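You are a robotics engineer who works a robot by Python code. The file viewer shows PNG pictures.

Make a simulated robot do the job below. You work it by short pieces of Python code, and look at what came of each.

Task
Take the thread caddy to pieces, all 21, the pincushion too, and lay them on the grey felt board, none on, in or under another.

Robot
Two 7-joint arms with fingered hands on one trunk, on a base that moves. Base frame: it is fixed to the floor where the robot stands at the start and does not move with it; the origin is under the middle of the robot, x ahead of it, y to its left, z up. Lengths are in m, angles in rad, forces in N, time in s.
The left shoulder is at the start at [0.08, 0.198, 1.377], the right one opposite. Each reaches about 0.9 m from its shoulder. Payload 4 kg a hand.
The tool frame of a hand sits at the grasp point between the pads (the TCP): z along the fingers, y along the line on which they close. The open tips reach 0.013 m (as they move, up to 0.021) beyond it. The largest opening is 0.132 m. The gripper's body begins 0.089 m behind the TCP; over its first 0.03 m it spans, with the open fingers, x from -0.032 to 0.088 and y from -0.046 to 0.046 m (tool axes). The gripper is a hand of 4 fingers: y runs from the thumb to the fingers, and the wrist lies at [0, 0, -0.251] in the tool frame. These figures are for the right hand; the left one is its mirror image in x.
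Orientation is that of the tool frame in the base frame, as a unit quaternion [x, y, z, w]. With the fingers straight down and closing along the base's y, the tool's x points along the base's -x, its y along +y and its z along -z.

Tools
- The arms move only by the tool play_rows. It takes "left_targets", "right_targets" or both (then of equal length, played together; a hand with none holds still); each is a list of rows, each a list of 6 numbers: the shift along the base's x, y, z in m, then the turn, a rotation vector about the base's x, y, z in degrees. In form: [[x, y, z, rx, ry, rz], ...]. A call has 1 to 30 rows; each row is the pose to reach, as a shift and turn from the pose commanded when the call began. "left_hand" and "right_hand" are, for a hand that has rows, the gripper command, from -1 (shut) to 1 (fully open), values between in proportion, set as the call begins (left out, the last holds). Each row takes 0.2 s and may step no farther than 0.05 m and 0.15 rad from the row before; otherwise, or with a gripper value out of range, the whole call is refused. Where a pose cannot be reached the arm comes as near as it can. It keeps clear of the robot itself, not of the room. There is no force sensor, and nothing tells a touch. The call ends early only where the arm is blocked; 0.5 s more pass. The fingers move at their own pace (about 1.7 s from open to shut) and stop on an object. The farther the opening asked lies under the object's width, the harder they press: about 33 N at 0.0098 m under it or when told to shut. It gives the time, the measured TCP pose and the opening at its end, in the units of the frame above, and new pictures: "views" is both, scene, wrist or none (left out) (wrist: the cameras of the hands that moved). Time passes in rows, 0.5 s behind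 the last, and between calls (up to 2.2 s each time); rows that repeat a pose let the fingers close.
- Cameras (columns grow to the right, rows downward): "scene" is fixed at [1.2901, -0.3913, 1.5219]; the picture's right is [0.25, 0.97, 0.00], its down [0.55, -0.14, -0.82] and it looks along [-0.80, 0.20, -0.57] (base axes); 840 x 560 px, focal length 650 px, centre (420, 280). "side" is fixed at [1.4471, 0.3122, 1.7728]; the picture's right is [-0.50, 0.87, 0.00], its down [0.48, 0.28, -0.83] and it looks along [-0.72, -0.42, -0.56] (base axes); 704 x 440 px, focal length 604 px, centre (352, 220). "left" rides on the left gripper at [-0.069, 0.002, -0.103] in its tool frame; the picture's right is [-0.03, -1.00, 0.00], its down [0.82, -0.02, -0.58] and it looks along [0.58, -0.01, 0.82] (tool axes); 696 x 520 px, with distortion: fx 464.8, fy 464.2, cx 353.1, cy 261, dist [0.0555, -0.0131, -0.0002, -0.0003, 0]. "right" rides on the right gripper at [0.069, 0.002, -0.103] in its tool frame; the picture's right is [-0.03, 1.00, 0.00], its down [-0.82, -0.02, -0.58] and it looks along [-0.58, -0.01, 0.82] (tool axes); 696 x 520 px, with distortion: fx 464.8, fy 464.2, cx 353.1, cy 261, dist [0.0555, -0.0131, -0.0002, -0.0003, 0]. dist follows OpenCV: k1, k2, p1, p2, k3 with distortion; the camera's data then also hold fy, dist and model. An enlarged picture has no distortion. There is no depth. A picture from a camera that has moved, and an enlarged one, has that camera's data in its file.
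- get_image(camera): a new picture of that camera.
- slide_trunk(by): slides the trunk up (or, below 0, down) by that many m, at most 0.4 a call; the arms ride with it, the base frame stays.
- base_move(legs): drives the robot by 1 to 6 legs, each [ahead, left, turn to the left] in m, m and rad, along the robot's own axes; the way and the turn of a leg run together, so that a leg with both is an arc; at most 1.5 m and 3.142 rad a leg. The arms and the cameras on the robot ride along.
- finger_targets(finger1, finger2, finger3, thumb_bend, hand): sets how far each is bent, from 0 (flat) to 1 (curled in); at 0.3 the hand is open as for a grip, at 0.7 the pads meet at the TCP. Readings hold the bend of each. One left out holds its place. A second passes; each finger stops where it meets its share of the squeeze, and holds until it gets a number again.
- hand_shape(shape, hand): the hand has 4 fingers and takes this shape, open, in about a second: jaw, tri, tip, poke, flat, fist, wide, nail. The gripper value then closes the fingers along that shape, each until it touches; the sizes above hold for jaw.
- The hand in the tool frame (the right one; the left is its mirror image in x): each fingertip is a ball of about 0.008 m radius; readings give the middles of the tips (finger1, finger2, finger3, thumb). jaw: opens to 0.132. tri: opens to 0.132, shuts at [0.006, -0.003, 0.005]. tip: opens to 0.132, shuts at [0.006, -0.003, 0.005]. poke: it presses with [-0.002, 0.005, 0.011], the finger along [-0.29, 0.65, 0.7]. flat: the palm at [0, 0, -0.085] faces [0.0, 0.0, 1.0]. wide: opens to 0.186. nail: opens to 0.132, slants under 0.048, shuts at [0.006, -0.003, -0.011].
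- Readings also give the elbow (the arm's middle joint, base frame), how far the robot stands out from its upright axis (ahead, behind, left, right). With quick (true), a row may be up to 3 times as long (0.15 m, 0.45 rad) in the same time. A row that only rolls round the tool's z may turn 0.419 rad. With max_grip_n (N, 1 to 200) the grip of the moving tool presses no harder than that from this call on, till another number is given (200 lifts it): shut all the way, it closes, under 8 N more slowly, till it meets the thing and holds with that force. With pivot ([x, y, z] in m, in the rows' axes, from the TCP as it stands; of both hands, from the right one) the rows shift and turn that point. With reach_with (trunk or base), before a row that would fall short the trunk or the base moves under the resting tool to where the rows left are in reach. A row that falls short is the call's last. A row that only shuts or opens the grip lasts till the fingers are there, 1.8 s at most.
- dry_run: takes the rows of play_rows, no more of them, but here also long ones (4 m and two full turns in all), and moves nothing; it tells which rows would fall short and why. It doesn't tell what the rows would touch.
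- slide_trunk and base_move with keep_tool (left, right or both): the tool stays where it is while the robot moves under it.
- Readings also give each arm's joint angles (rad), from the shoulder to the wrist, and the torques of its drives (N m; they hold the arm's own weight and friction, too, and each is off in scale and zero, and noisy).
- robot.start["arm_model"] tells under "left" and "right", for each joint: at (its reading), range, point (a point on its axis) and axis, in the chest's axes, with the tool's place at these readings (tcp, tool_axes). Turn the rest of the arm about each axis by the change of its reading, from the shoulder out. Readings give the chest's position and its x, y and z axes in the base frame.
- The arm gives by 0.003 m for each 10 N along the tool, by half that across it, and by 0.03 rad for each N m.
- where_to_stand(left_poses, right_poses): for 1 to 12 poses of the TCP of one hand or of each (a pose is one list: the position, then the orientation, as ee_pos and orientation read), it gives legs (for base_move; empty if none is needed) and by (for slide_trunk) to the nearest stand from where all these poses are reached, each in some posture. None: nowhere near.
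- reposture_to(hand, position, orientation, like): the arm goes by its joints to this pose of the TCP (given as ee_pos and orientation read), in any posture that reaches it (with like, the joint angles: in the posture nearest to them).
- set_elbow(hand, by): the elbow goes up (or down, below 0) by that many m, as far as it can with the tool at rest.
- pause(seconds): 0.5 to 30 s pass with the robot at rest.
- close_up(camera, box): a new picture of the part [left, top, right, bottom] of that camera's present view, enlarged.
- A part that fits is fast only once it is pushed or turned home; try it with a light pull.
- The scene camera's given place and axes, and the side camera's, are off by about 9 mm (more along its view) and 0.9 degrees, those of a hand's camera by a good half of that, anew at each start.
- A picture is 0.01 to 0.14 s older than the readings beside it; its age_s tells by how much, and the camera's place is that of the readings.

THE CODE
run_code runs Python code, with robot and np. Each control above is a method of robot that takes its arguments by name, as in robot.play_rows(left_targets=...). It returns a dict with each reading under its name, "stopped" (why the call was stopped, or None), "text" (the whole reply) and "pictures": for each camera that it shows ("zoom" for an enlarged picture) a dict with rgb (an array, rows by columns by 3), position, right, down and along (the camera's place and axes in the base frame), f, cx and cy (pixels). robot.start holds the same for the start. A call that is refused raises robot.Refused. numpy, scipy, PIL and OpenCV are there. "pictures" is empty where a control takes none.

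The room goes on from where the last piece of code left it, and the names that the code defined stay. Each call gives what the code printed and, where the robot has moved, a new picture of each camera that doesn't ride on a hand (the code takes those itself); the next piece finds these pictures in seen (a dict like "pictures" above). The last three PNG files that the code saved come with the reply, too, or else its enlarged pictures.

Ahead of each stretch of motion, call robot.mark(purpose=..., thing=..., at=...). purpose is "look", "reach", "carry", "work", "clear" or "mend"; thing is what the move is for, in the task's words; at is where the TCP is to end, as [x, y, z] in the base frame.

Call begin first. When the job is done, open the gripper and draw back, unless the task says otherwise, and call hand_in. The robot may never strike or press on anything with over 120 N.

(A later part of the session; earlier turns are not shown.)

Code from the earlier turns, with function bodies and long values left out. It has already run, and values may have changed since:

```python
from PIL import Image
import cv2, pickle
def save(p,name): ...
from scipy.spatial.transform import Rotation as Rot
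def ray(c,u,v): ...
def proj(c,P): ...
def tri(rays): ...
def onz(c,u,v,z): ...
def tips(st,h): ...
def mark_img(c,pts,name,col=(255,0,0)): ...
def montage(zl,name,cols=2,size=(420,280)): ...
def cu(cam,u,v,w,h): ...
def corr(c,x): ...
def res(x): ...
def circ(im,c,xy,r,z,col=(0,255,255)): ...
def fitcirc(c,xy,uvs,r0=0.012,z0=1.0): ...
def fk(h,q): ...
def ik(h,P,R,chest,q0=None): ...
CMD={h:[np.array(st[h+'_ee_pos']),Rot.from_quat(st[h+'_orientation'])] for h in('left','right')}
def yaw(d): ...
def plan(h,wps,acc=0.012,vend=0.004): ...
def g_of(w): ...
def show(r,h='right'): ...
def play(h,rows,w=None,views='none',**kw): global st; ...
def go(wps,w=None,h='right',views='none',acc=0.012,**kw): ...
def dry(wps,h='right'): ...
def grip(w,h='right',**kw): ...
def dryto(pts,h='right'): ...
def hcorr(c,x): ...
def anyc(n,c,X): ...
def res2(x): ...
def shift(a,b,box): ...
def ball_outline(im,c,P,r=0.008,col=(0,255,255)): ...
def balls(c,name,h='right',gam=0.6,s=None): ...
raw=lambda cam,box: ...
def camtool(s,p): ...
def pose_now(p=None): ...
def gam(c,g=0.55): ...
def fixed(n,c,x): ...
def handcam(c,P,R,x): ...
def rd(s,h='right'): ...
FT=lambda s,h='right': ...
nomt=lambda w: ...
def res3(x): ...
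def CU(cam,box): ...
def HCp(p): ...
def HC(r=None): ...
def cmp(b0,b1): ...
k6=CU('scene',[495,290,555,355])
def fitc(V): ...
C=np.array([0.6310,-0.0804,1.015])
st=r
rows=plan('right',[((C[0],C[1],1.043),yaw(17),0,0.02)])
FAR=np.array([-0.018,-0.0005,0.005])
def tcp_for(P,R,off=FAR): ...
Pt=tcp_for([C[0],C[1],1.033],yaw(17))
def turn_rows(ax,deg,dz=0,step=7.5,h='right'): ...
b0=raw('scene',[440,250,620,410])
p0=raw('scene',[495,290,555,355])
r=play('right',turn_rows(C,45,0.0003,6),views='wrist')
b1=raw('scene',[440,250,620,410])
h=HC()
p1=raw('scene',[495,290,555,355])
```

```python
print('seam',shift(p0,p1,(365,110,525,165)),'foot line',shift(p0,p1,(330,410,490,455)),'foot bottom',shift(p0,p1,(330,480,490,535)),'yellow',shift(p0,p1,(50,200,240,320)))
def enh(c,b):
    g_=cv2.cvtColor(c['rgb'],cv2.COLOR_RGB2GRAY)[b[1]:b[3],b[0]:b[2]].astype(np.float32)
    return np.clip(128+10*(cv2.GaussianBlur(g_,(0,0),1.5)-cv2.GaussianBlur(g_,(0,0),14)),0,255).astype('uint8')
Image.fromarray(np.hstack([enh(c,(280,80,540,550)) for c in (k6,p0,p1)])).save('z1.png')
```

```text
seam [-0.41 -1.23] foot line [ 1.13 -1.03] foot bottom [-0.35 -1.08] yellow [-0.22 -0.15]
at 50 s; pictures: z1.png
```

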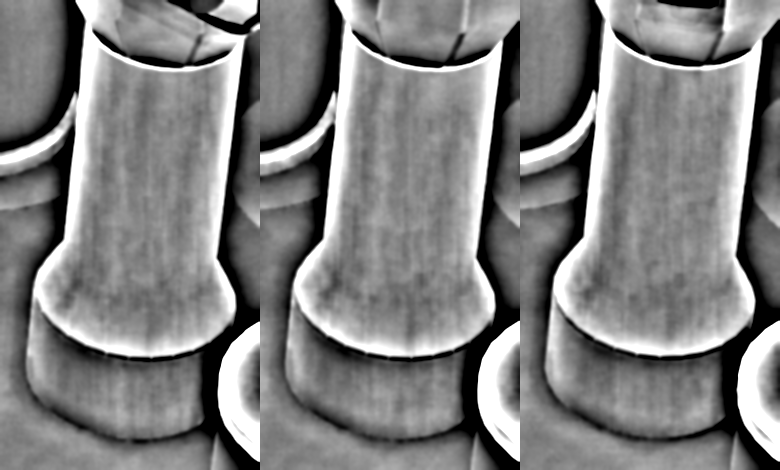

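```python
def postcheck(tag=None):
    global p1,b1
    p=raw('scene',[495,290,555,355]); b=raw('scene',[440,250,620,410])
    print('foot bottom',shift(p0,p,(330,470,490,535)),'foot line',shift(p0,p,(330,400,490,455)),'yellow',shift(p0,p,(50,200,240,320)),'base',shift(b0,b,(300,490,560,550)),'red',shift(b0,b,(440,380,560,500)))
    p1=p;b1=b; Image.fromarray(gam(p,0.7)).save('z2.png')
    print(st['right_fingertips'],st['right_joint torques'],st['right_joint angles'][-1])
robot.mark(purpose='work',thing='post of the caddy',at=list(tcp_for([C[0],C[1],1.034],yaw(122))))
r=play('right',turn_rows(C,60,0.0008,7.5),views='wrist'); postcheck()
h=HC(); Image.fromarray(gam(h,0.7)).save('r.png')
```

```text
t 51.6 stop None pos [0.6414, -0.0954, 1.0362] err mm [ 1.3  0.5 -2.9] rot [0.004 0.003 0.   ] w 0.0093
foot bottom [-5.18 -1.03] foot line [-0.45 -2.14] yellow [-0.33 -0.21] base [-0.09 -0.18] red [-0.11 -0.17]
[[0.018, 0.0059, 0.0048], [-0.0177, 0.0215, 0.0035], [-0.0181, -0.02, 0.0041], [0.0182, -0.0027, 0.0027]] [-2.91, 12.3, 15.91, 7.39, -0.59, -0.15, -0.17] -1.121
at 52 s; pictures: scene, side, z2.png, r.png
```

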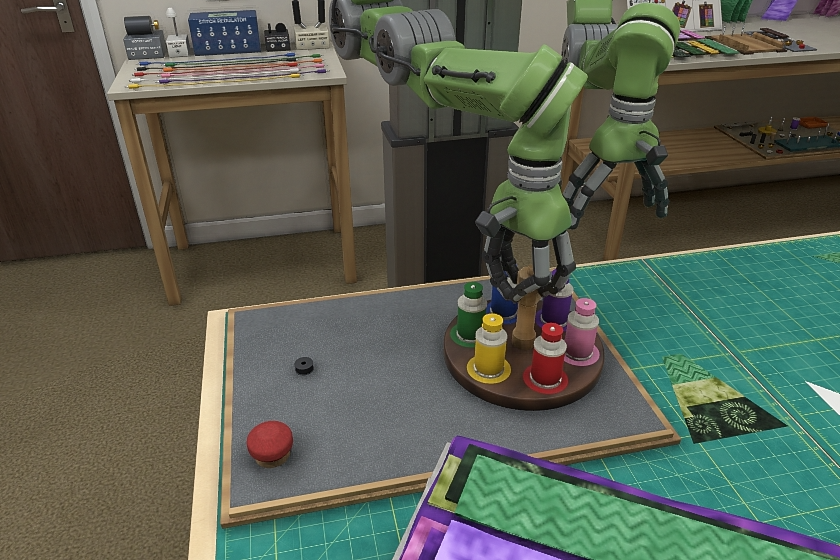

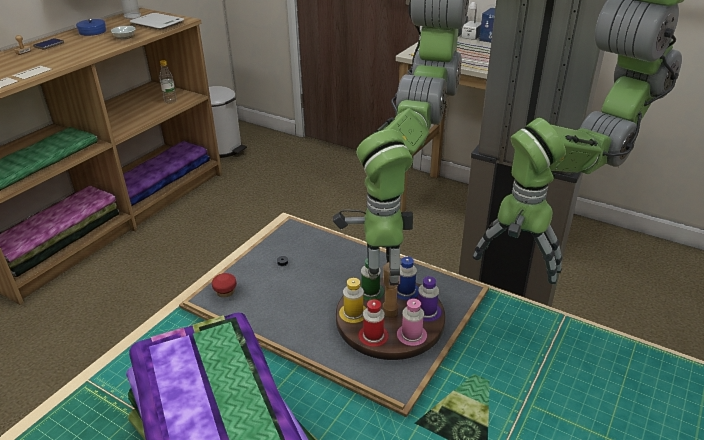

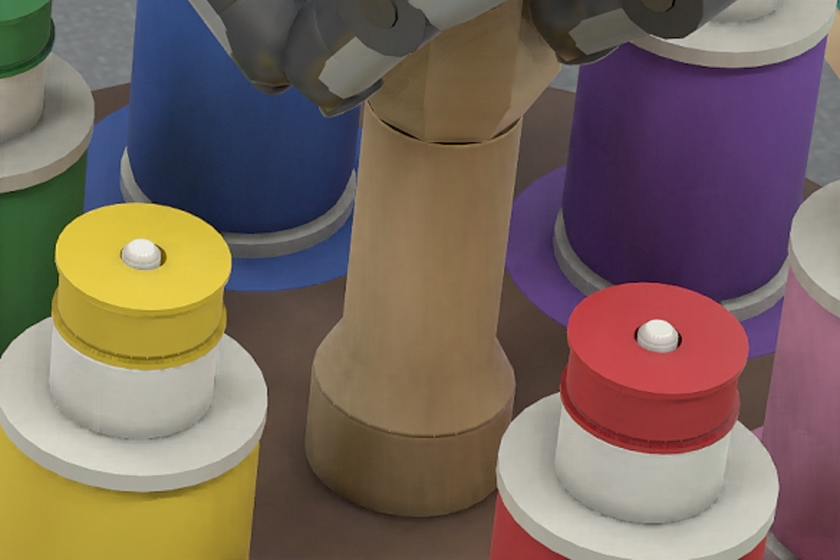

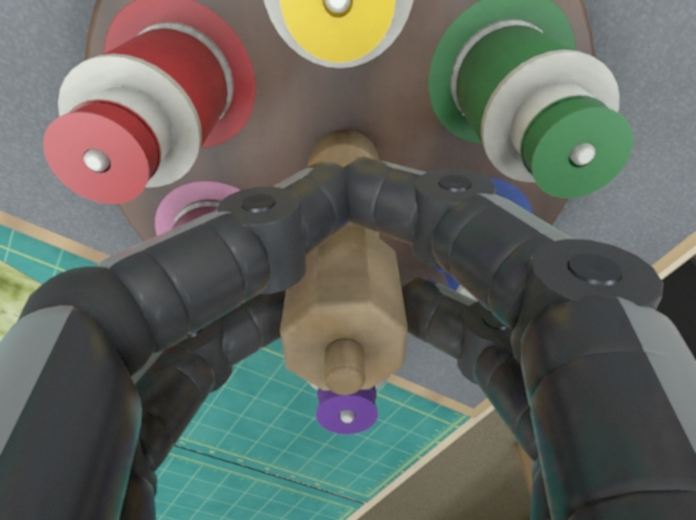

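```python
rows=turn_rows(C,106,0.0003,8)
t=robot.dry_run(right_targets=rows.tolist())['text']; print(t)
if 'every row' in t:
    robot.mark(purpose='work',thing='post of the caddy',at=list(tcp_for([C[0],C[1],1.034],yaw(228))))
    r=play('right',rows,views='wrist'); postcheck()
    h=HC(); Image.fromarray(gam(h,0.7)).save('r.png')
```

```text
every row is in reach
right fingertips at the last pose, as now bent (base frame): [[0.66, -0.058, 1.035], [0.647, -0.094, 1.035], [0.616, -0.066, 1.035], [0.654, -0.052, 1.036]]
t 58.3 stop None pos [0.6434, -0.0672, 1.0381] err mm [-0.   0.2 -1.3] rot [-0.001 -0.003  0.   ] w 0.0093
foot bottom [-5.1  -1.62] foot line [ 0.65 -3.55] yellow [-0.63 -0.02] base [-0.19 -0.06] red [-0.21 -0.  ]
[[0.018, 0.0059, 0.0048], [-0.0177, 0.0215, 0.0035], [-0.0181, -0.02, 0.0041], [0.0182, -0.0027, 0.0027]] [-3.32, 13.9, 15.89, 7.78, -0.13, -0.05, -0.12] -2.862
at 59 s; pictures: scene, side, z2.png, r.png
```

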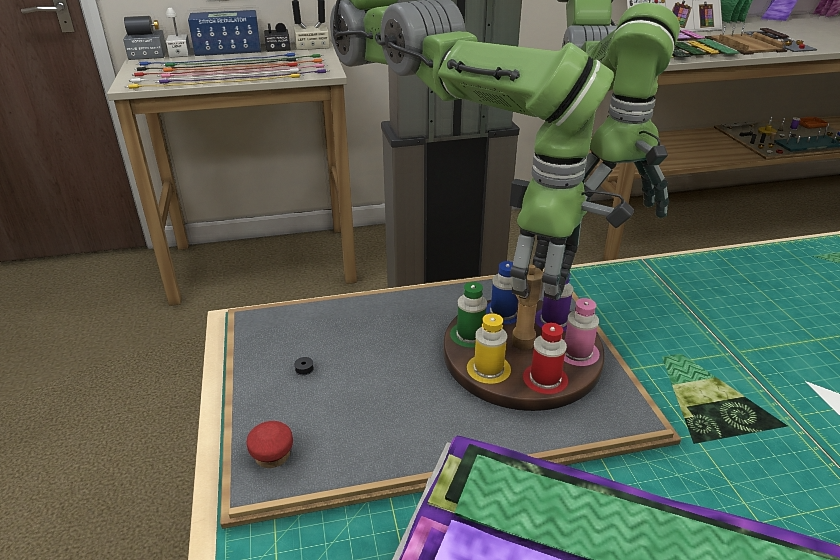

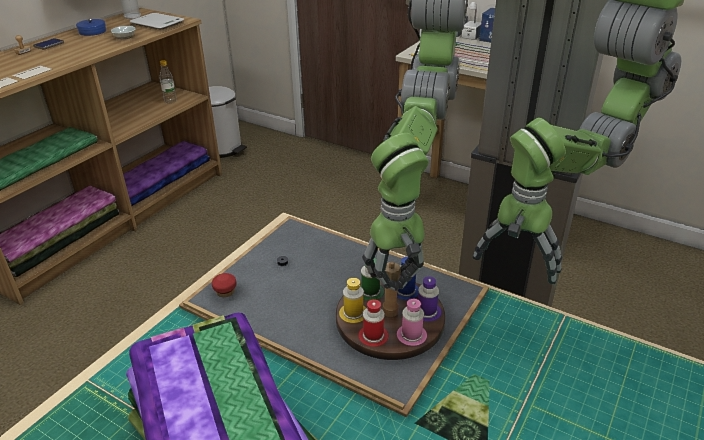

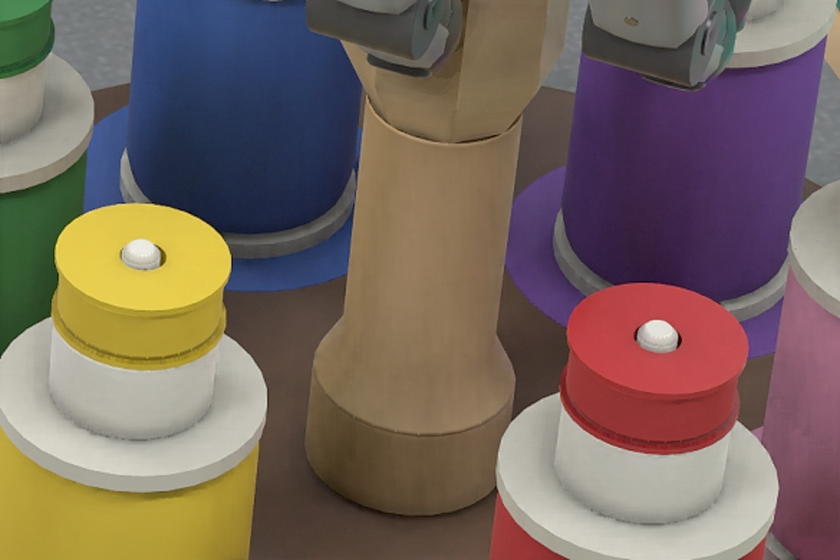

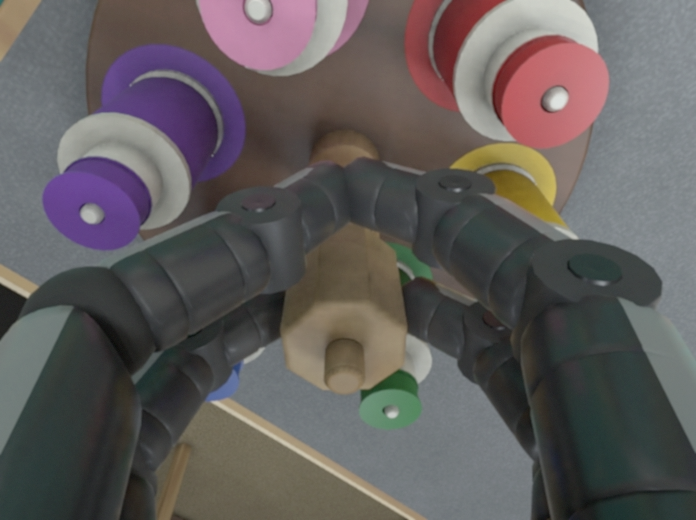

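```python
robot.mark(purpose='work',thing='post of the caddy',at=list(tcp_for([C[0],C[1],1.033],yaw(-87))))
rows=turn_rows(C,-315,-0.0012,20)
print(robot.dry_run(right_targets=rows.tolist())['text'])
r=grip(0.052)
try:
    r=play('right',rows)
except robot.Refused as e:
    print('refused',e)
print(st['right_joint angles'],st['right_fingertips'])
h=HC(); Image.fromarray(gam(h,0.7)).save('r.png'); postcheck()
```

```text
every row is in reach
right fingertips at the last pose, as now bent (base frame): [[0.636, -0.044, 1.034], [0.653, -0.079, 1.034], [0.611, -0.081, 1.034], [0.627, -0.044, 1.035]]
t 60.4 stop None pos [0.6448, -0.0679, 1.0394] err mm [ 1.4 -0.5  0. ] rot [-0.003  0.001 -0.002] w 0.0524
refused row 1 steps farther than a row can; nothing moved
[-0.281, -0.03, 1.545, 0.206, 2.402, 2.135, -2.866] [[0.0184, 0.0341, 0.0057], [-0.0179, 0.0333, 0.0042], [-0.0172, -0.0348, 0.0044], [0.0193, -0.0346, 0.0053]]
foot bottom [-6.9  -1.15] foot line [ 0.07 -3.57] yellow [-0.65  0.13] base [-0.29 -0.  ] red [-0.16 -0.01]
[[0.0184, 0.0341, 0.0057], [-0.0179, 0.0333, 0.0042], [-0.0172, -0.0348, 0.0044], [0.0193, -0.0346, 0.0053]] [-3.14, 10.84, 13.98, 6.63, -0.15, 0.09, -0.12] -2.866
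at 60 s; pictures: scene, side, r.png, z2.png
```

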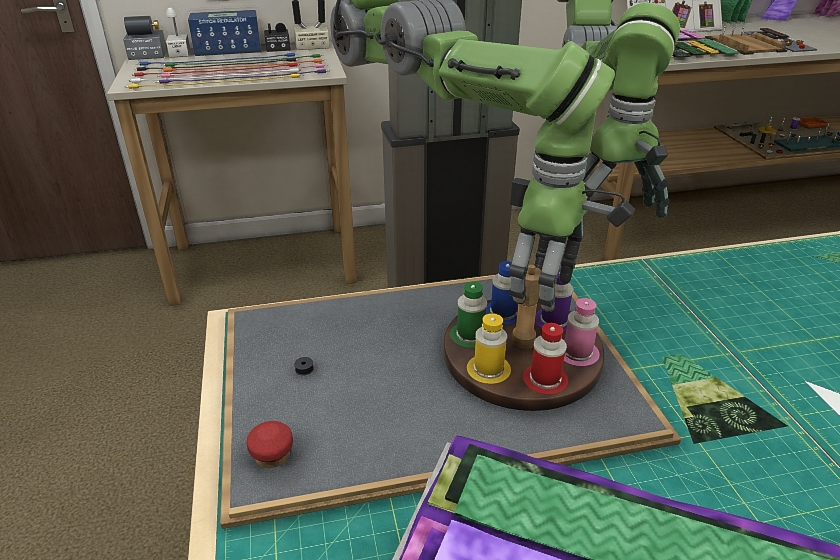

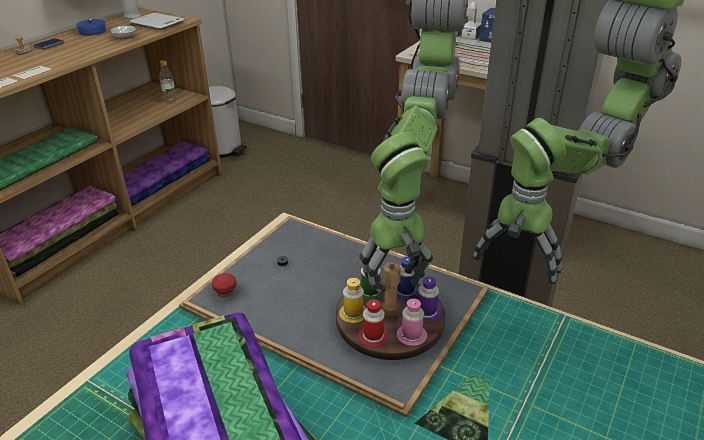

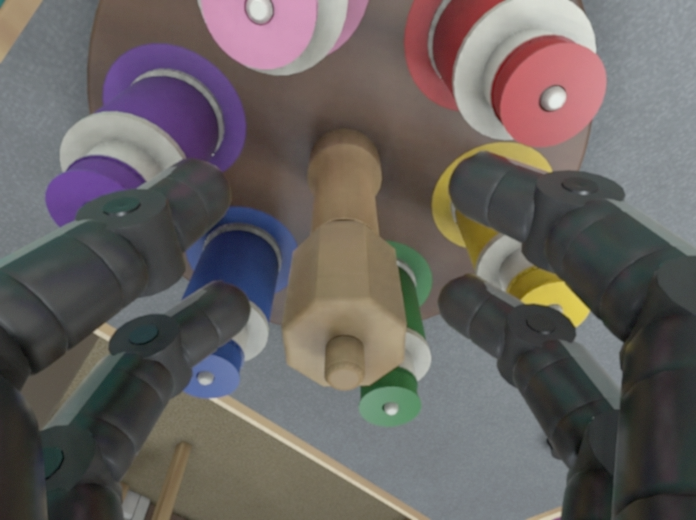

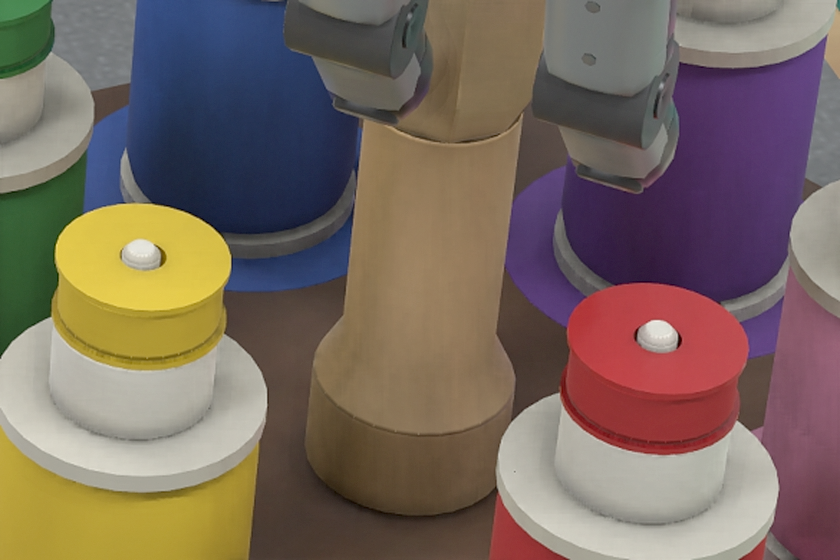

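```python
rows=turn_rows(C,-315,-0.0012,15)
r=play('right',rows,quick=True)
print(st['right_joint angles'])
h=HC(); Image.fromarray(gam(h,0.7)).save('r.png'); postcheck()
```

```text
t 65.2 stop None pos [0.6327, -0.062, 1.0366] err mm [ 2.1  0.4 -1.6] rot [-0.007  0.007  0.003] w 0.0525
[-0.3, 0.052, 0.972, 0.97, 2.016, 2.667, 2.265]
foot bottom [-7.29 -1.02] foot line [-0.04 -3.42] yellow [-0.49  0.06] base [-0.17 -0.01] red [-0.16  0.01]
[[0.0184, 0.0341, 0.0057], [-0.0179, 0.0333, 0.0042], [-0.018, -0.0338, 0.0046], [0.0193, -0.0346, 0.0053]] [-3.0, 11.09, 13.13, 6.53, -0.11, 0.13, -0.16] 2.265
at 65 s; pictures: scene, side, r.png, z2.png
```

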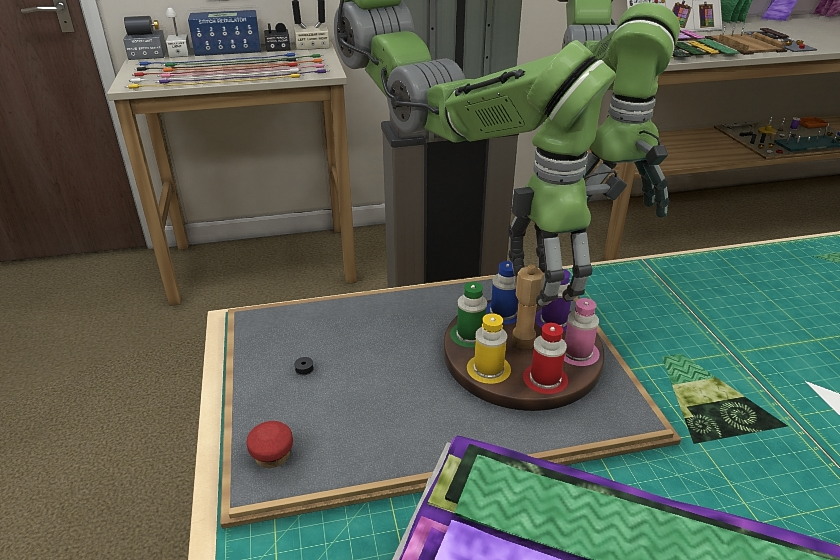

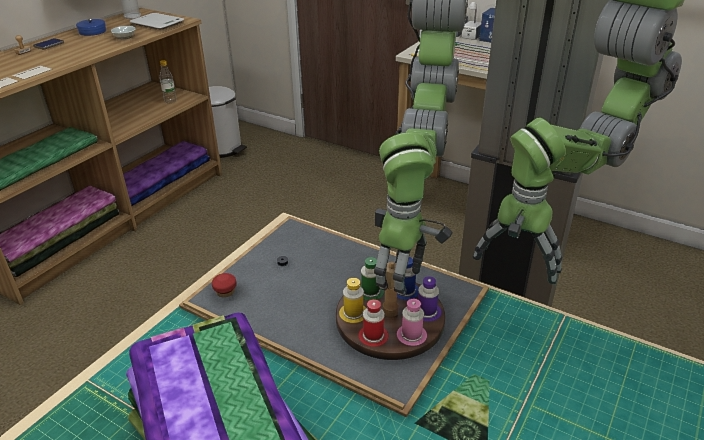

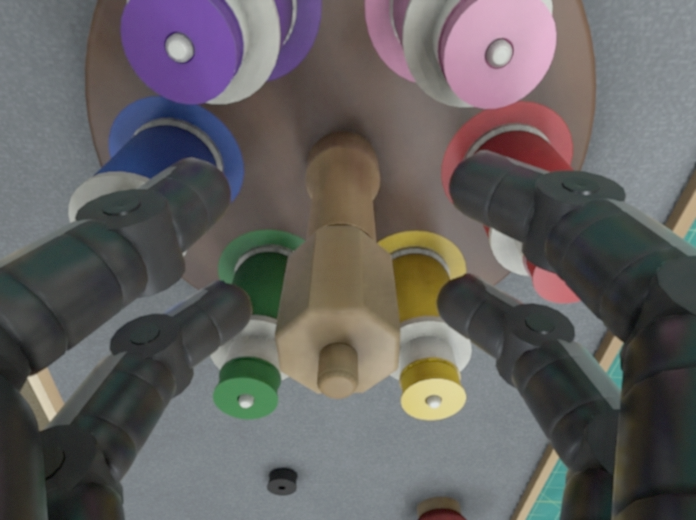

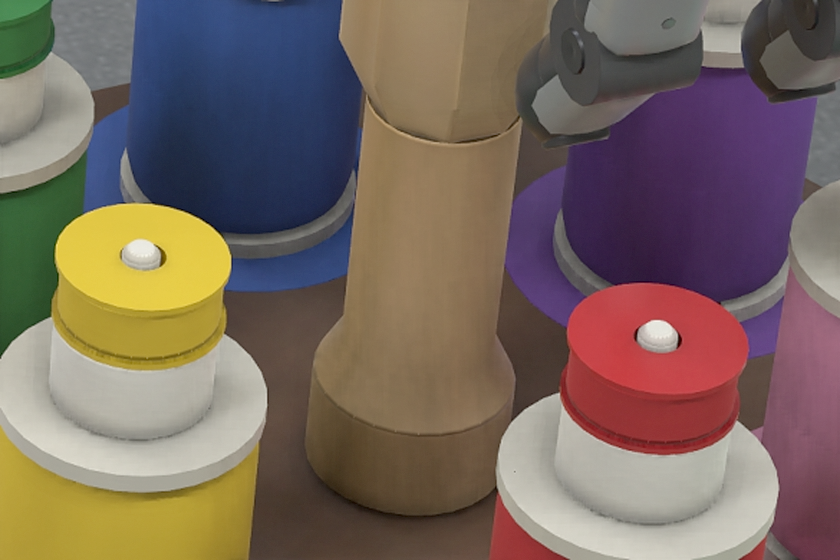

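```python
def rise():
    p=raw('scene',[495,290,555,355]); s_=shift(p0,p,(330,400,490,455)); return None if s_ is None else -s_[1]/6.0
r=grip(0.0,max_grip_n=22); print(r['right_fingertips'],r['right_joint torques'],rise())
prev=rise(); turned=0
for i in range(3):
    robot.mark(purpose='work',thing='post of the caddy',at=list(tcp_for([C[0],C[1],1.034],yaw(-87+105*(i+1)))))
    r=play('right',turn_rows(C,105,0.0012 if i==0 else 0.0003,8)); turned+=105
    z=rise(); print('rise',z,r['right_joint torques'],r['right_joint angles'][-1])
    if z is None or abs(z-prev-0.29)>0.25: break
    prev=z
postcheck(); h=HC(); Image.fromarray(gam(h,0.7)).save('r.png')
```

```text
t 70.3 stop None pos [0.6328, -0.0625, 1.0361] err mm [ 2.2 -0.1 -2.1] rot [-0.007 -0.002  0.001] w 0.0075
[[0.0182, 0.0059, 0.0041], [-0.0173, 0.0203, 0.0041], [-0.0174, -0.0229, 0.0056], [0.0183, -0.0033, 0.0046]] [-3.01, 12.67, 14.37, 6.96, -0.18, 0.04, -0.07] 0.59166664
t 74.1 stop None pos [0.6136, -0.0854, 1.0368] err mm [-0.1  0.1 -2.6] rot [0.002 0.002 0.003] w 0.0075
rise 0.90000004 [-1.93, 12.66, 16.17, 7.77, -0.78, -0.47, -0.16] 0.581
t 77.6 stop None pos [0.6403, -0.0962, 1.0375] err mm [-0.1 -0.4 -2.2] rot [-0.001  0.007  0.007] w 0.0075
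rise 1.195 [-3.7, 13.34, 17.09, 8.49, 0.58, 0.39, -0.16] -1.161
t 81.2 stop None pos [0.6439, -0.0671, 1.0383] err mm [ 0.5  0.3 -1.7] rot [-0.003  0.001  0.003] w 0.0075
rise 1.5 [-3.73, 14.32, 16.98, 7.93, 0.31, 0.47, -0.1] -2.841
foot bottom [-7.82 -4.98] foot line [ 1.1  -9.06] yellow [0.18 0.11] base [0.   0.03] red [ 0.12 -0.01]
[[0.0182, 0.0059, 0.0041], [-0.0173, 0.0203, 0.0041], [-0.0174, -0.0229, 0.0056], [0.0183, -0.0033, 0.0046]] [-3.73, 14.32, 16.98, 7.93, 0.31, 0.47, -0.1] -2.841
at 82 s; pictures: scene, side, z2.png, r.png
```

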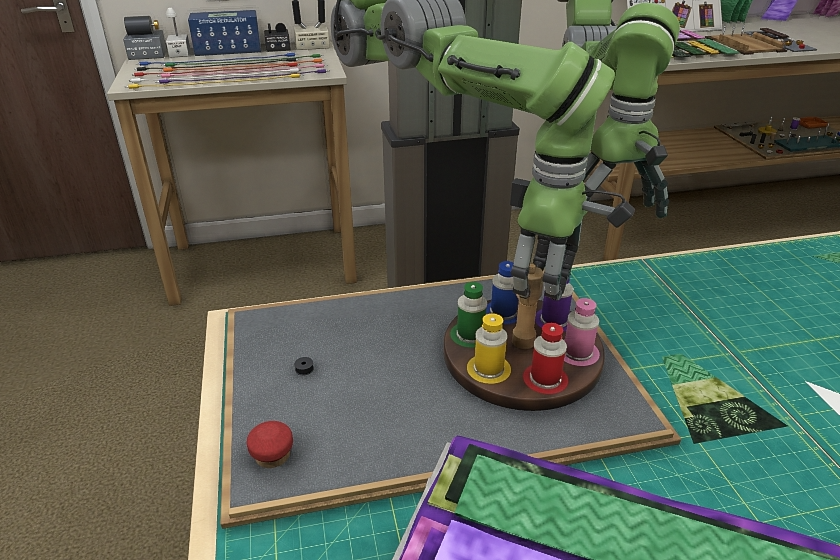

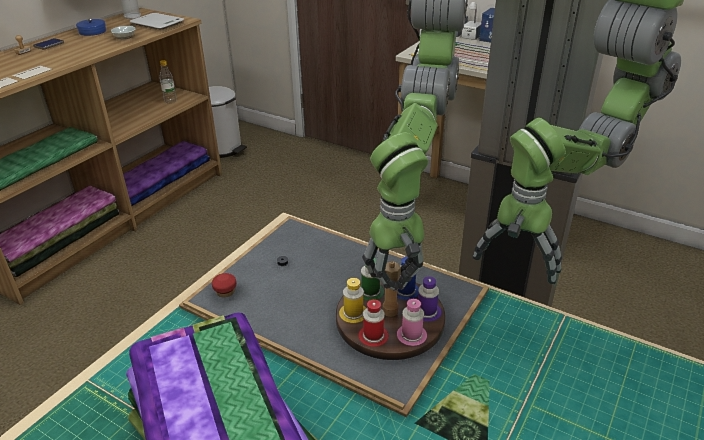

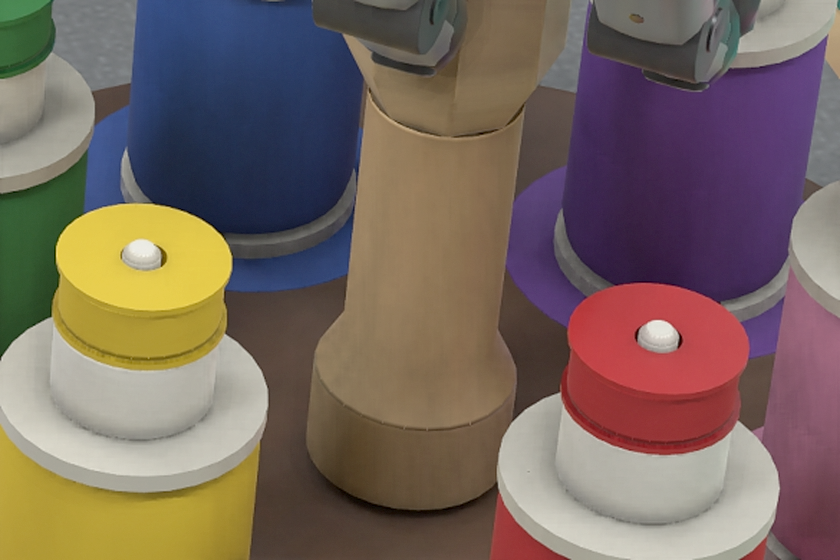

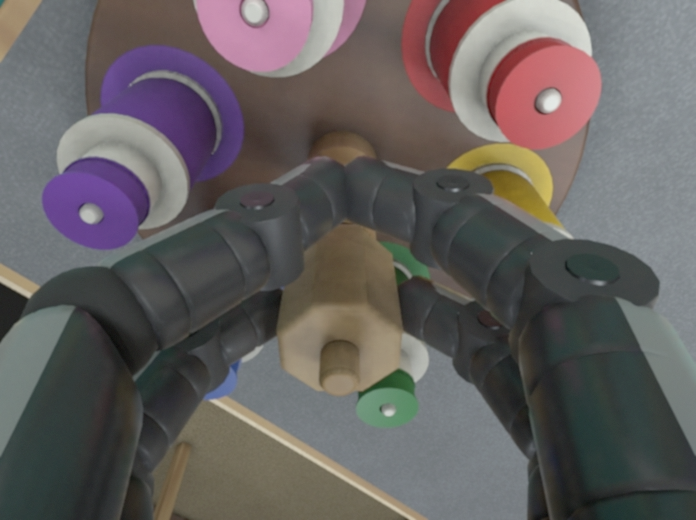

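```python
def rise():
    # height of the post from the seam line of its foot, tracked from picture to picture
    global pprev,zacc
    p=raw('scene',[495,290,555,355]); o=int(round(zacc*6))
    s_=shift(pprev,p,(330,400-o,490,455-o)); pprev=p
    if s_ is None: return None
    zacc+=-s_[1]/6.0; return round(float(zacc),2)
pprev=p1; zacc=1.5
def cycle():
    robot.mark(purpose='work',thing='post of the caddy',at=list(tcp_for([C[0],C[1],1.034],yaw(-87))))
    grip(0.052)
    play('right',turn_rows(C,-315,-0.0009,15),quick=True)
    r=grip(0.0,max_grip_n=22); prev=rise(); print(r['right_fingertips'],r['right_joint torques'],prev)
    for i in range(3):
        robot.mark(purpose='work',thing='post of the caddy',at=list(tcp_for([C[0],C[1],1.035],yaw(-87+105*(i+1)))))
        r=play('right',turn_rows(C,105,0.0012 if i==0 else 0.0003,8))
        z=rise(); print('rise',z,r['right_joint torques'],r['right_joint angles'][-1])
        if z is None or abs(z-prev-0.3)>0.2: print('CHANGE at stage',i); return False
        prev=z
    return True
ok=cycle()
postcheck(); h=HC(); Image.fromarray(gam(h,0.7)).save('r.png')
```

```text
t 83.4 stop None pos [0.6435, -0.0671, 1.0405] err mm [0.1 0.3 0.5] rot [-0.003  0.003  0.001] w 0.0533
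t 88.2 stop None pos [0.6313, -0.061, 1.0384] err mm [ 0.7  1.4 -0.7] rot [-0.006 -0.     0.001] w 0.0532
t 93.3 stop None pos [0.6301, -0.0628, 1.0381] err mm [-0.5 -0.4 -1. ] rot [-0.006  0.003 -0.001] w 0.007
[[0.018, 0.0047, 0.0048], [-0.0182, 0.0219, 0.0042], [-0.0184, -0.0218, 0.004], [0.0187, -0.0044, 0.0046]] [-3.36, 11.98, 14.27, 6.84, -0.06, 0.12, -0.13] 1.5
t 96.8 stop None pos [0.615, -0.0855, 1.038] err mm [ 1.3 -0.  -2.3] rot [-0.004  0.001  0.003] w 0.0069
rise 1.83 [-3.46, 11.11, 15.61, 7.17, 0.1, 0.4, -0.2] 0.595
t 100.4 stop None pos [0.6415, -0.0952, 1.0385] err mm [ 1.1  0.6 -2.1] rot [0.002 0.004 0.005] w 0.0069
rise 2.19 [-3.31, 11.56, 15.41, 7.52, 0.07, 0.18, -0.17] -1.166
t 103.9 stop None pos [0.6441, -0.0663, 1.039] err mm [ 0.7  1.1 -1.9] rot [-0.003  0.001 -0.002] w 0.0073
rise 2.39 [-3.47, 12.86, 15.59, 7.96, -0.27, -0.42, -0.16] -2.843
foot bottom [-9.76 -8.75] foot line [  1.62 -14.47] yellow [ 0.5 -0. ] base [ 0.14 -0.07] red [ 0.24 -0.07]
[[0.018, 0.0047, 0.0048], [-0.0182, 0.0219, 0.0042], [-0.0187, -0.0218, 0.0034], [0.0187, -0.0044, 0.0046]] [-3.47, 12.86, 15.59, 7.96, -0.27, -0.42, -0.16] -2.843
at 105 s; pictures: scene, side, z2.png, r.png
```

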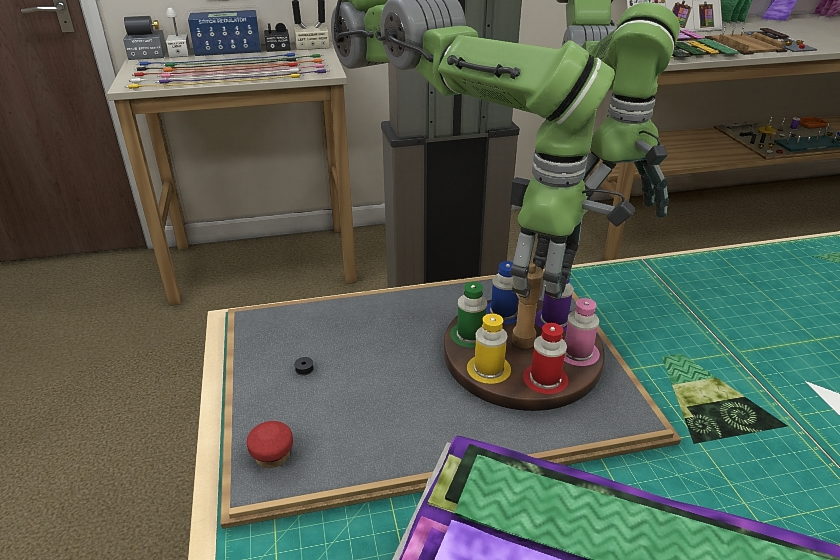

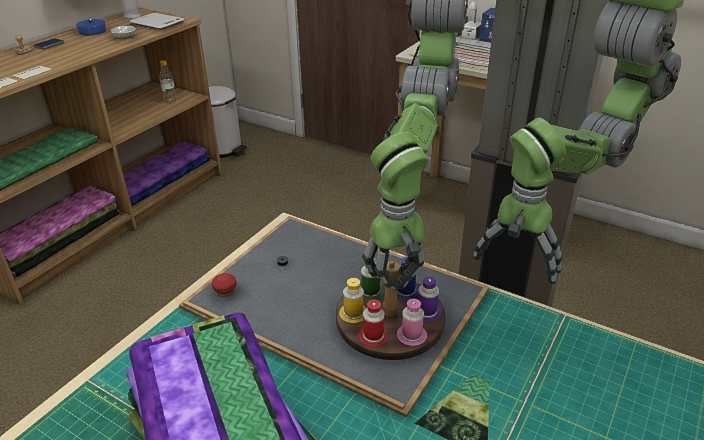

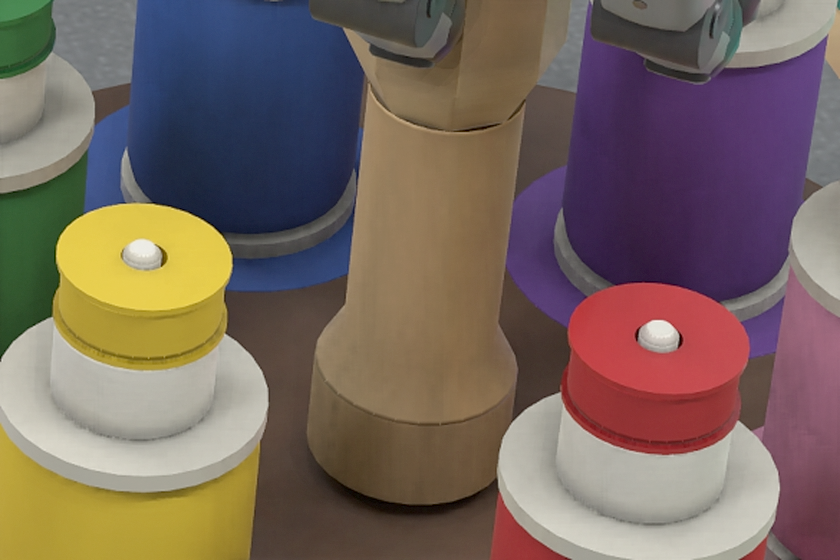

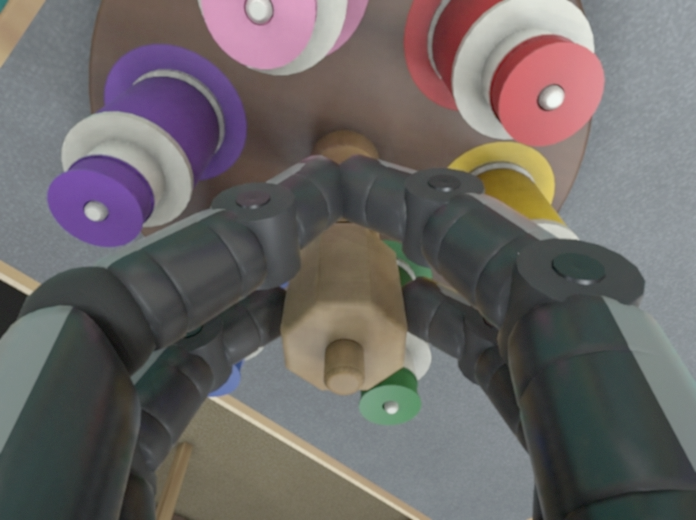

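```python
ok=cycle()
postcheck(); h=HC(); Image.fromarray(gam(h,0.7)).save('r.png')
```

```text
t 106.2 stop None pos [0.6435, -0.0664, 1.0412] err mm [0.1 1.  0.3] rot [-0.001  0.002  0.007] w 0.0519
t 111.1 stop None pos [0.6311, -0.0617, 1.0393] err mm [ 0.5  0.7 -0.7] rot [-0.007 -0.002  0.004] w 0.0519
t 116.2 stop None pos [0.6306, -0.0615, 1.0399] err mm [ 0.   0.9 -0.1] rot [-0.007  0.001  0.001] w 0.0092
[[0.0179, 0.0042, 0.0046], [-0.0185, 0.0223, 0.0049], [-0.0183, -0.0216, 0.0044], [0.0178, -0.0045, 0.0041]] [-2.9, 12.41, 14.42, 7.04, -0.22, -0.06, -0.11] 2.34
t 119.7 stop None pos [0.6145, -0.0868, 1.0391] err mm [ 0.8 -1.3 -2.1] rot [-0.003  0.004  0.003] w 0.0092
rise 2.56 [-4.12, 11.22, 16.03, 7.65, 0.09, 0.14, -0.12] 0.593
t 123.2 stop None pos [0.6423, -0.0954, 1.0404] err mm [ 1.9  0.4 -1.1] rot [-0.003  0.004  0.   ] w 0.0092
rise 2.91 [-4.63, 12.02, 15.58, 7.62, 0.47, 0.36, -0.13] -1.161
t 126.7 stop None pos [0.6441, -0.0665, 1.0394] err mm [ 0.7  0.9 -2.4] rot [-0.004  0.     0.003] w 0.0092
rise 3.23 [-3.16, 12.0, 15.07, 7.15, -0.38, 0.12, -0.12] -2.848
foot bottom [ -9.98 -12.53] foot line [  5.02 -19.89] yellow [1.29 0.26] base [0.42 0.01] red [0.52 0.01]
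[[0.0179, 0.0042, 0.0046], [-0.0185, 0.0223, 0.0049], [-0.0183, -0.0216, 0.0044], [0.0178, -0.0045, 0.0041]] [-3.16, 12.0, 15.07, 7.15, -0.38, 0.12, -0.12] -2.848
at 128 s; pictures: scene, side, z2.png, r.png
```

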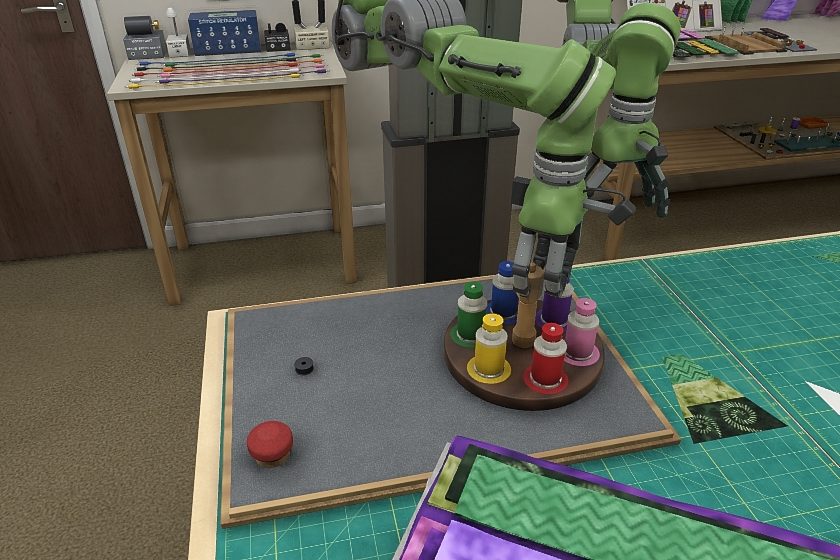

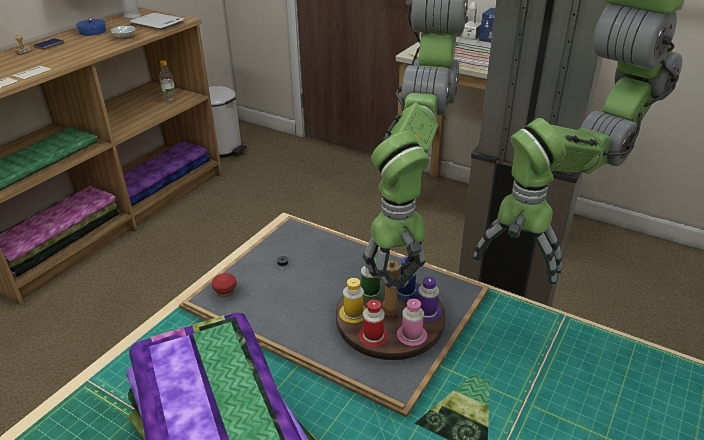

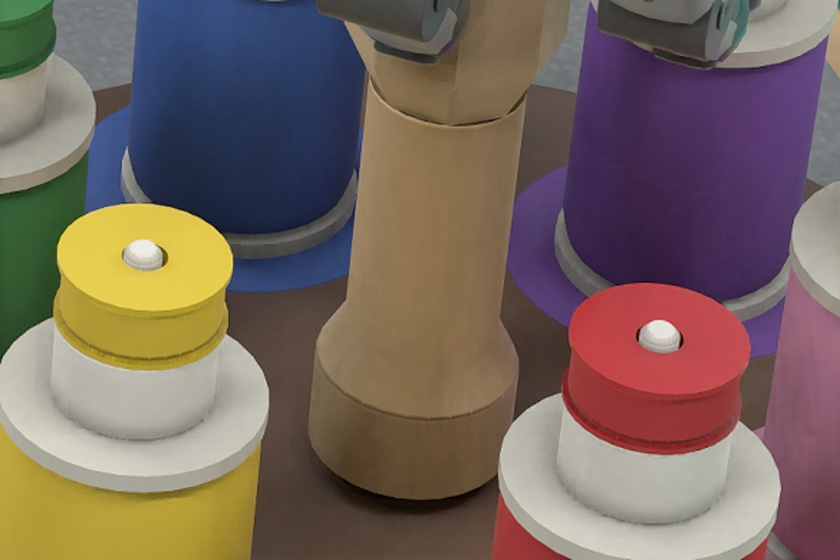

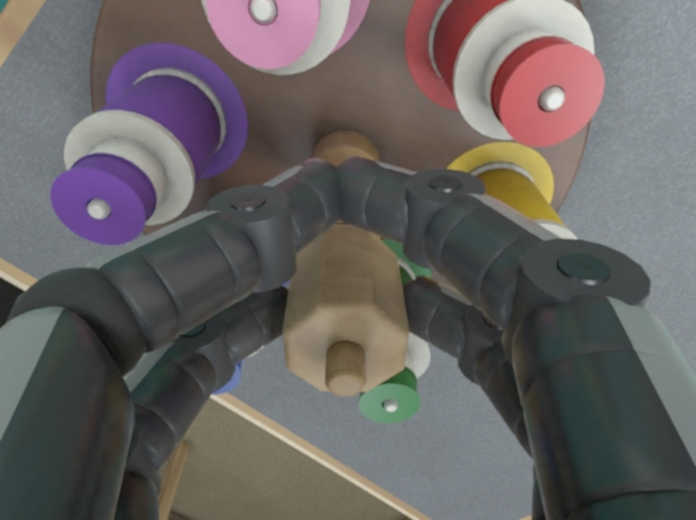

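```python
r=play('right',[[0,0,0.0006,0,0,0],[0,0,0.0012,0,0,0]]); print(rise(),r['right_joint torques'])
```

```text
t 130.4 stop None pos [0.644, -0.0667, 1.0396] err mm [ 0.6  0.7 -3.4] rot [-0.003  0.001  0.005] w 0.0092
3.27 [-1.94, 12.45, 15.94, 7.86, -0.68, 0.04, -0.11]
at 130 s; pictures: scene, side, 217_zoom.png
```

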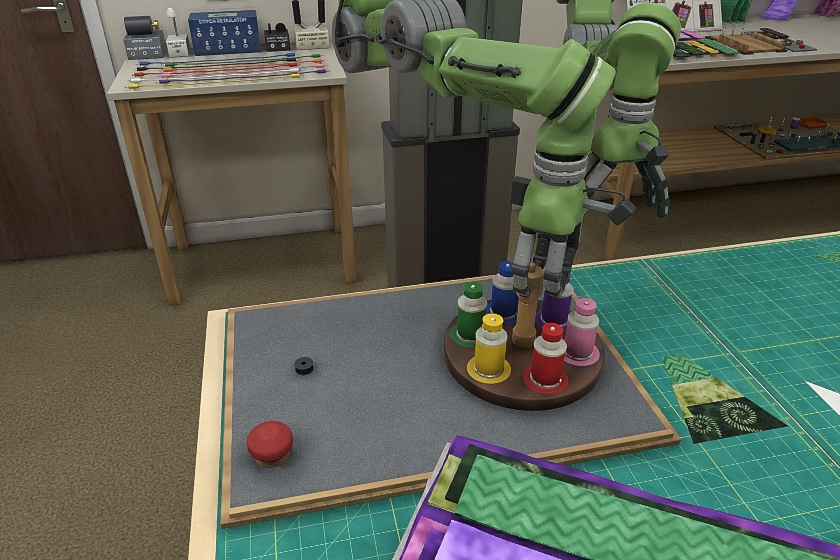

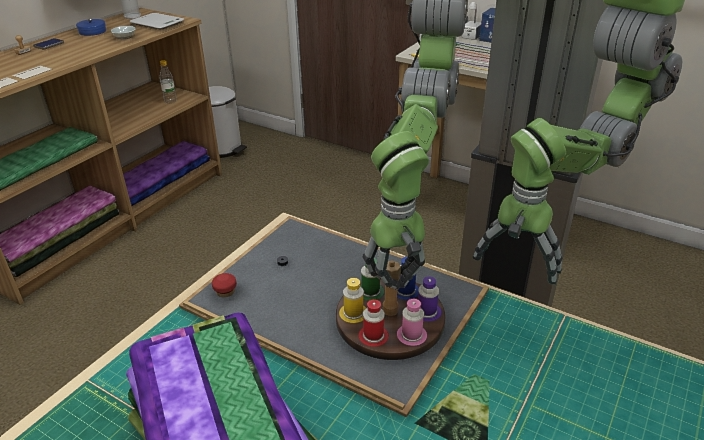

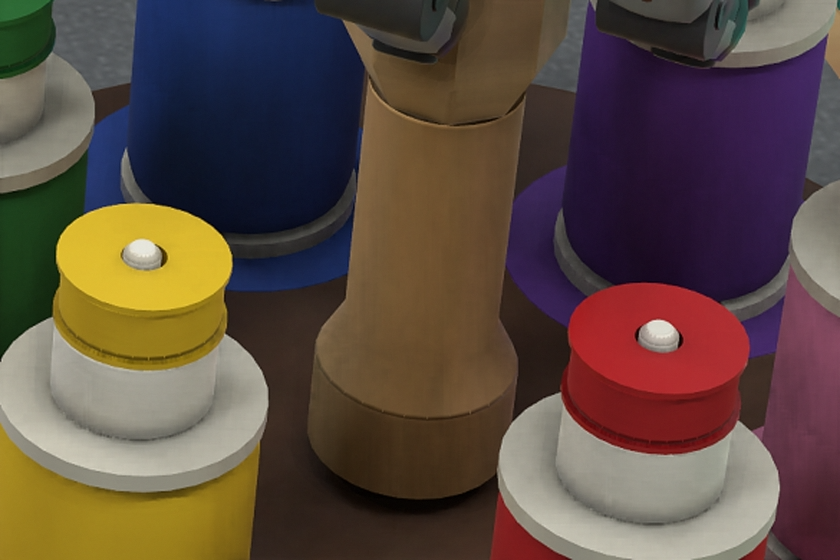

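```python
def cycle(back=-0.0013):
    robot.mark(purpose='work',thing='post of the caddy',at=list(tcp_for([C[0],C[1],1.036],yaw(-87))))
    grip(0.052)
    play('right',turn_rows(C,-315,back,15),quick=True)
    r=grip(0.0,max_grip_n=22); prev=rise(); print(r['right_fingertips'],r['right_joint torques'],prev)
    for i in range(3):
        robot.mark(purpose='work',thing='post of the caddy',at=list(tcp_for([C[0],C[1],1.037],yaw(-87+105*(i+1)))))
        r=play('right',turn_rows(C,105,0.0012 if i==0 else 0.0005,8))
        z=rise(); print('rise',z,r['right_joint torques'],r['right_joint angles'][-1])
        if z is None or abs(z-prev-0.3)>0.22: print('CHANGE at stage',i); return False
        prev=z
    return True
ok=cycle(-0.0021)
postcheck(); h=HC(); Image.fromarray(gam(h,0.7)).save('r.png')
```

```text
t 131.7 stop None pos [0.6438, -0.0678, 1.0422] err mm [ 0.4 -0.4 -0.8] rot [-0.005  0.002  0.005] w 0.052
t 136.6 stop None pos [0.6316, -0.0619, 1.039] err mm [ 1.   0.5 -1.9] rot [-0.009  0.005  0.001] w 0.052
t 141.7 stop None pos [0.6308, -0.0635, 1.0383] err mm [ 0.2 -1.1 -2.6] rot [-0.007  0.007  0.003] w 0.0071
[[0.0183, 0.0072, 0.0057], [-0.0182, 0.0207, 0.0046], [-0.0169, -0.0226, 0.0043], [0.0186, -0.0025, 0.004]] [-3.4, 12.44, 14.36, 6.89, -0.02, 0.07, -0.15] 3.26
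t 145.2 stop None pos [0.6145, -0.0852, 1.0402] err mm [ 0.8  0.3 -1.9] rot [-0.002 -0.002  0.003] w 0.0071
rise 3.58 [-3.6, 12.19, 17.34, 8.62, -0.17, -0.04, -0.19] 0.6
t 148.7 stop None pos [0.6416, -0.0963, 1.0409] err mm [ 1.2 -0.5 -1.7] rot [-0.001  0.003  0.002] w 0.007
rise 3.86 [-1.94, 14.58, 17.42, 8.57, -0.75, -0.45, -0.17] -1.178
t 152.2 stop None pos [0.6447, -0.067, 1.0436] err mm [1.3 0.4 0.5] rot [-0.006  0.008  0.007] w 0.007
rise 6.43 [-2.69, 11.58, 13.85, 6.46, -0.12, 0.17, -0.12] -2.869
CHANGE at stage 2
foot bottom None foot line [17.26  0.81] yellow [0.28 0.57] base [-0.03  0.15] red [0.19 0.16]
[[0.0183, 0.0072, 0.0057], [-0.0179, 0.0195, 0.0044], [-0.0169, -0.0226, 0.0043], [0.0186, -0.0025, 0.004]] [-2.69, 11.58, 13.85, 6.46, -0.12, 0.17, -0.12] -2.869
at 153 s; pictures: scene, side, z2.png, r.png
```

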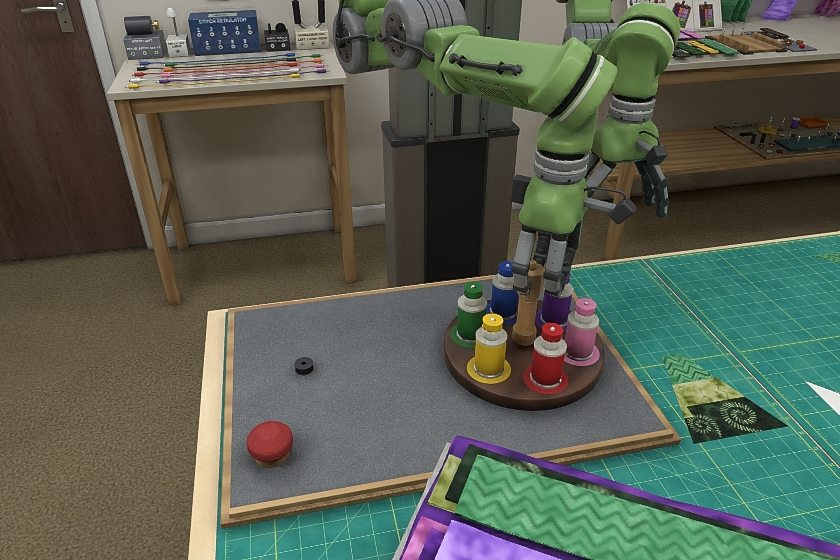

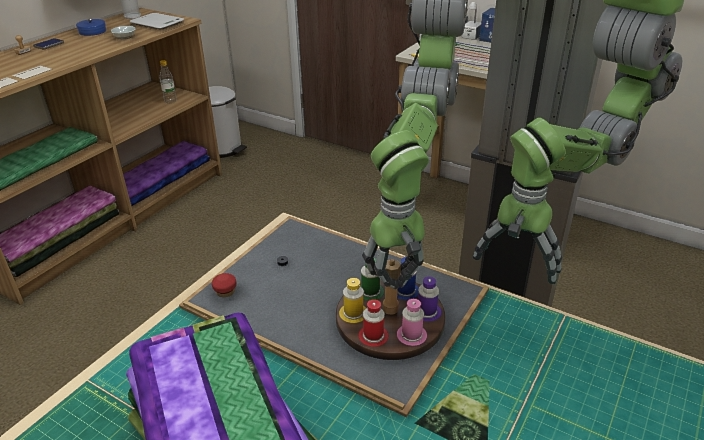

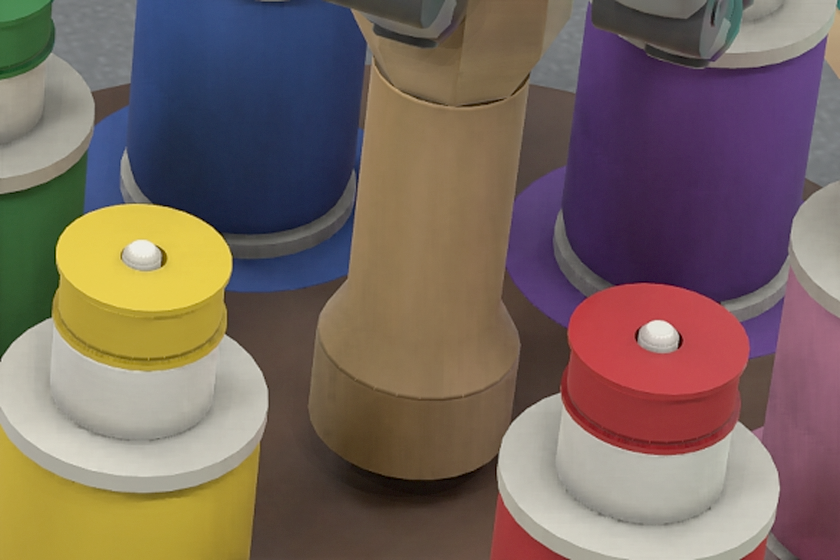

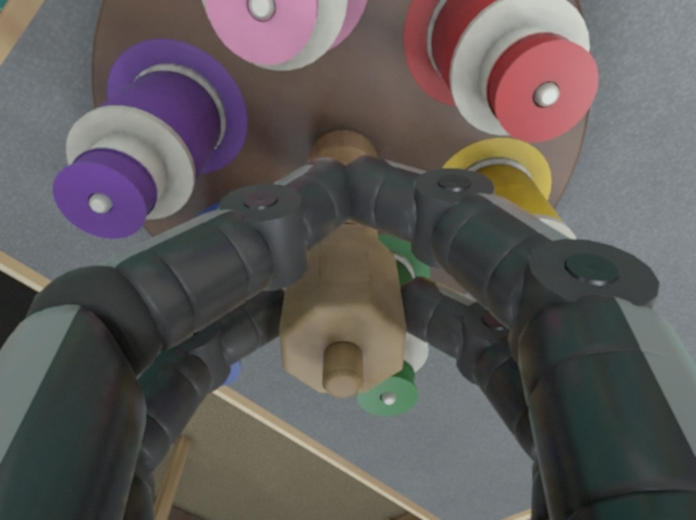

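```python
robot.mark(purpose='carry',thing='post of the caddy',at=[0.60,-0.27,0.95])
r=go([(CMD['right'][0]+[0,0,0.04],None,0,0.01)]); print(r['right_fingertips'],r['right_joint torques'])
za=CU('scene',[480,280,580,360]); Image.fromarray(gam(za,0.7)).save('z1.png')
zb=CU('side',[360,265,424,325]); Image.fromarray(gam(zb,0.7)).save('z2.png')
h=HC(); Image.fromarray(gam(h,0.7)).save('r.png')
```

```text
t 154.7 stop None pos [0.6447, -0.0679, 1.0824] err mm [ 1.3 -0.5 -0.7] rot [-0.006  0.008  0.003] w 0.007
[[0.0183, 0.0072, 0.0057], [-0.0179, 0.0195, 0.0044], [-0.0169, -0.0226, 0.0043], [0.0186, -0.0025, 0.004]] [-3.16, 12.15, 13.96, 6.5, -0.2, 0.16, -0.17]
at 156 s; pictures: scene, side, z1.png, z2.png, r.png
```

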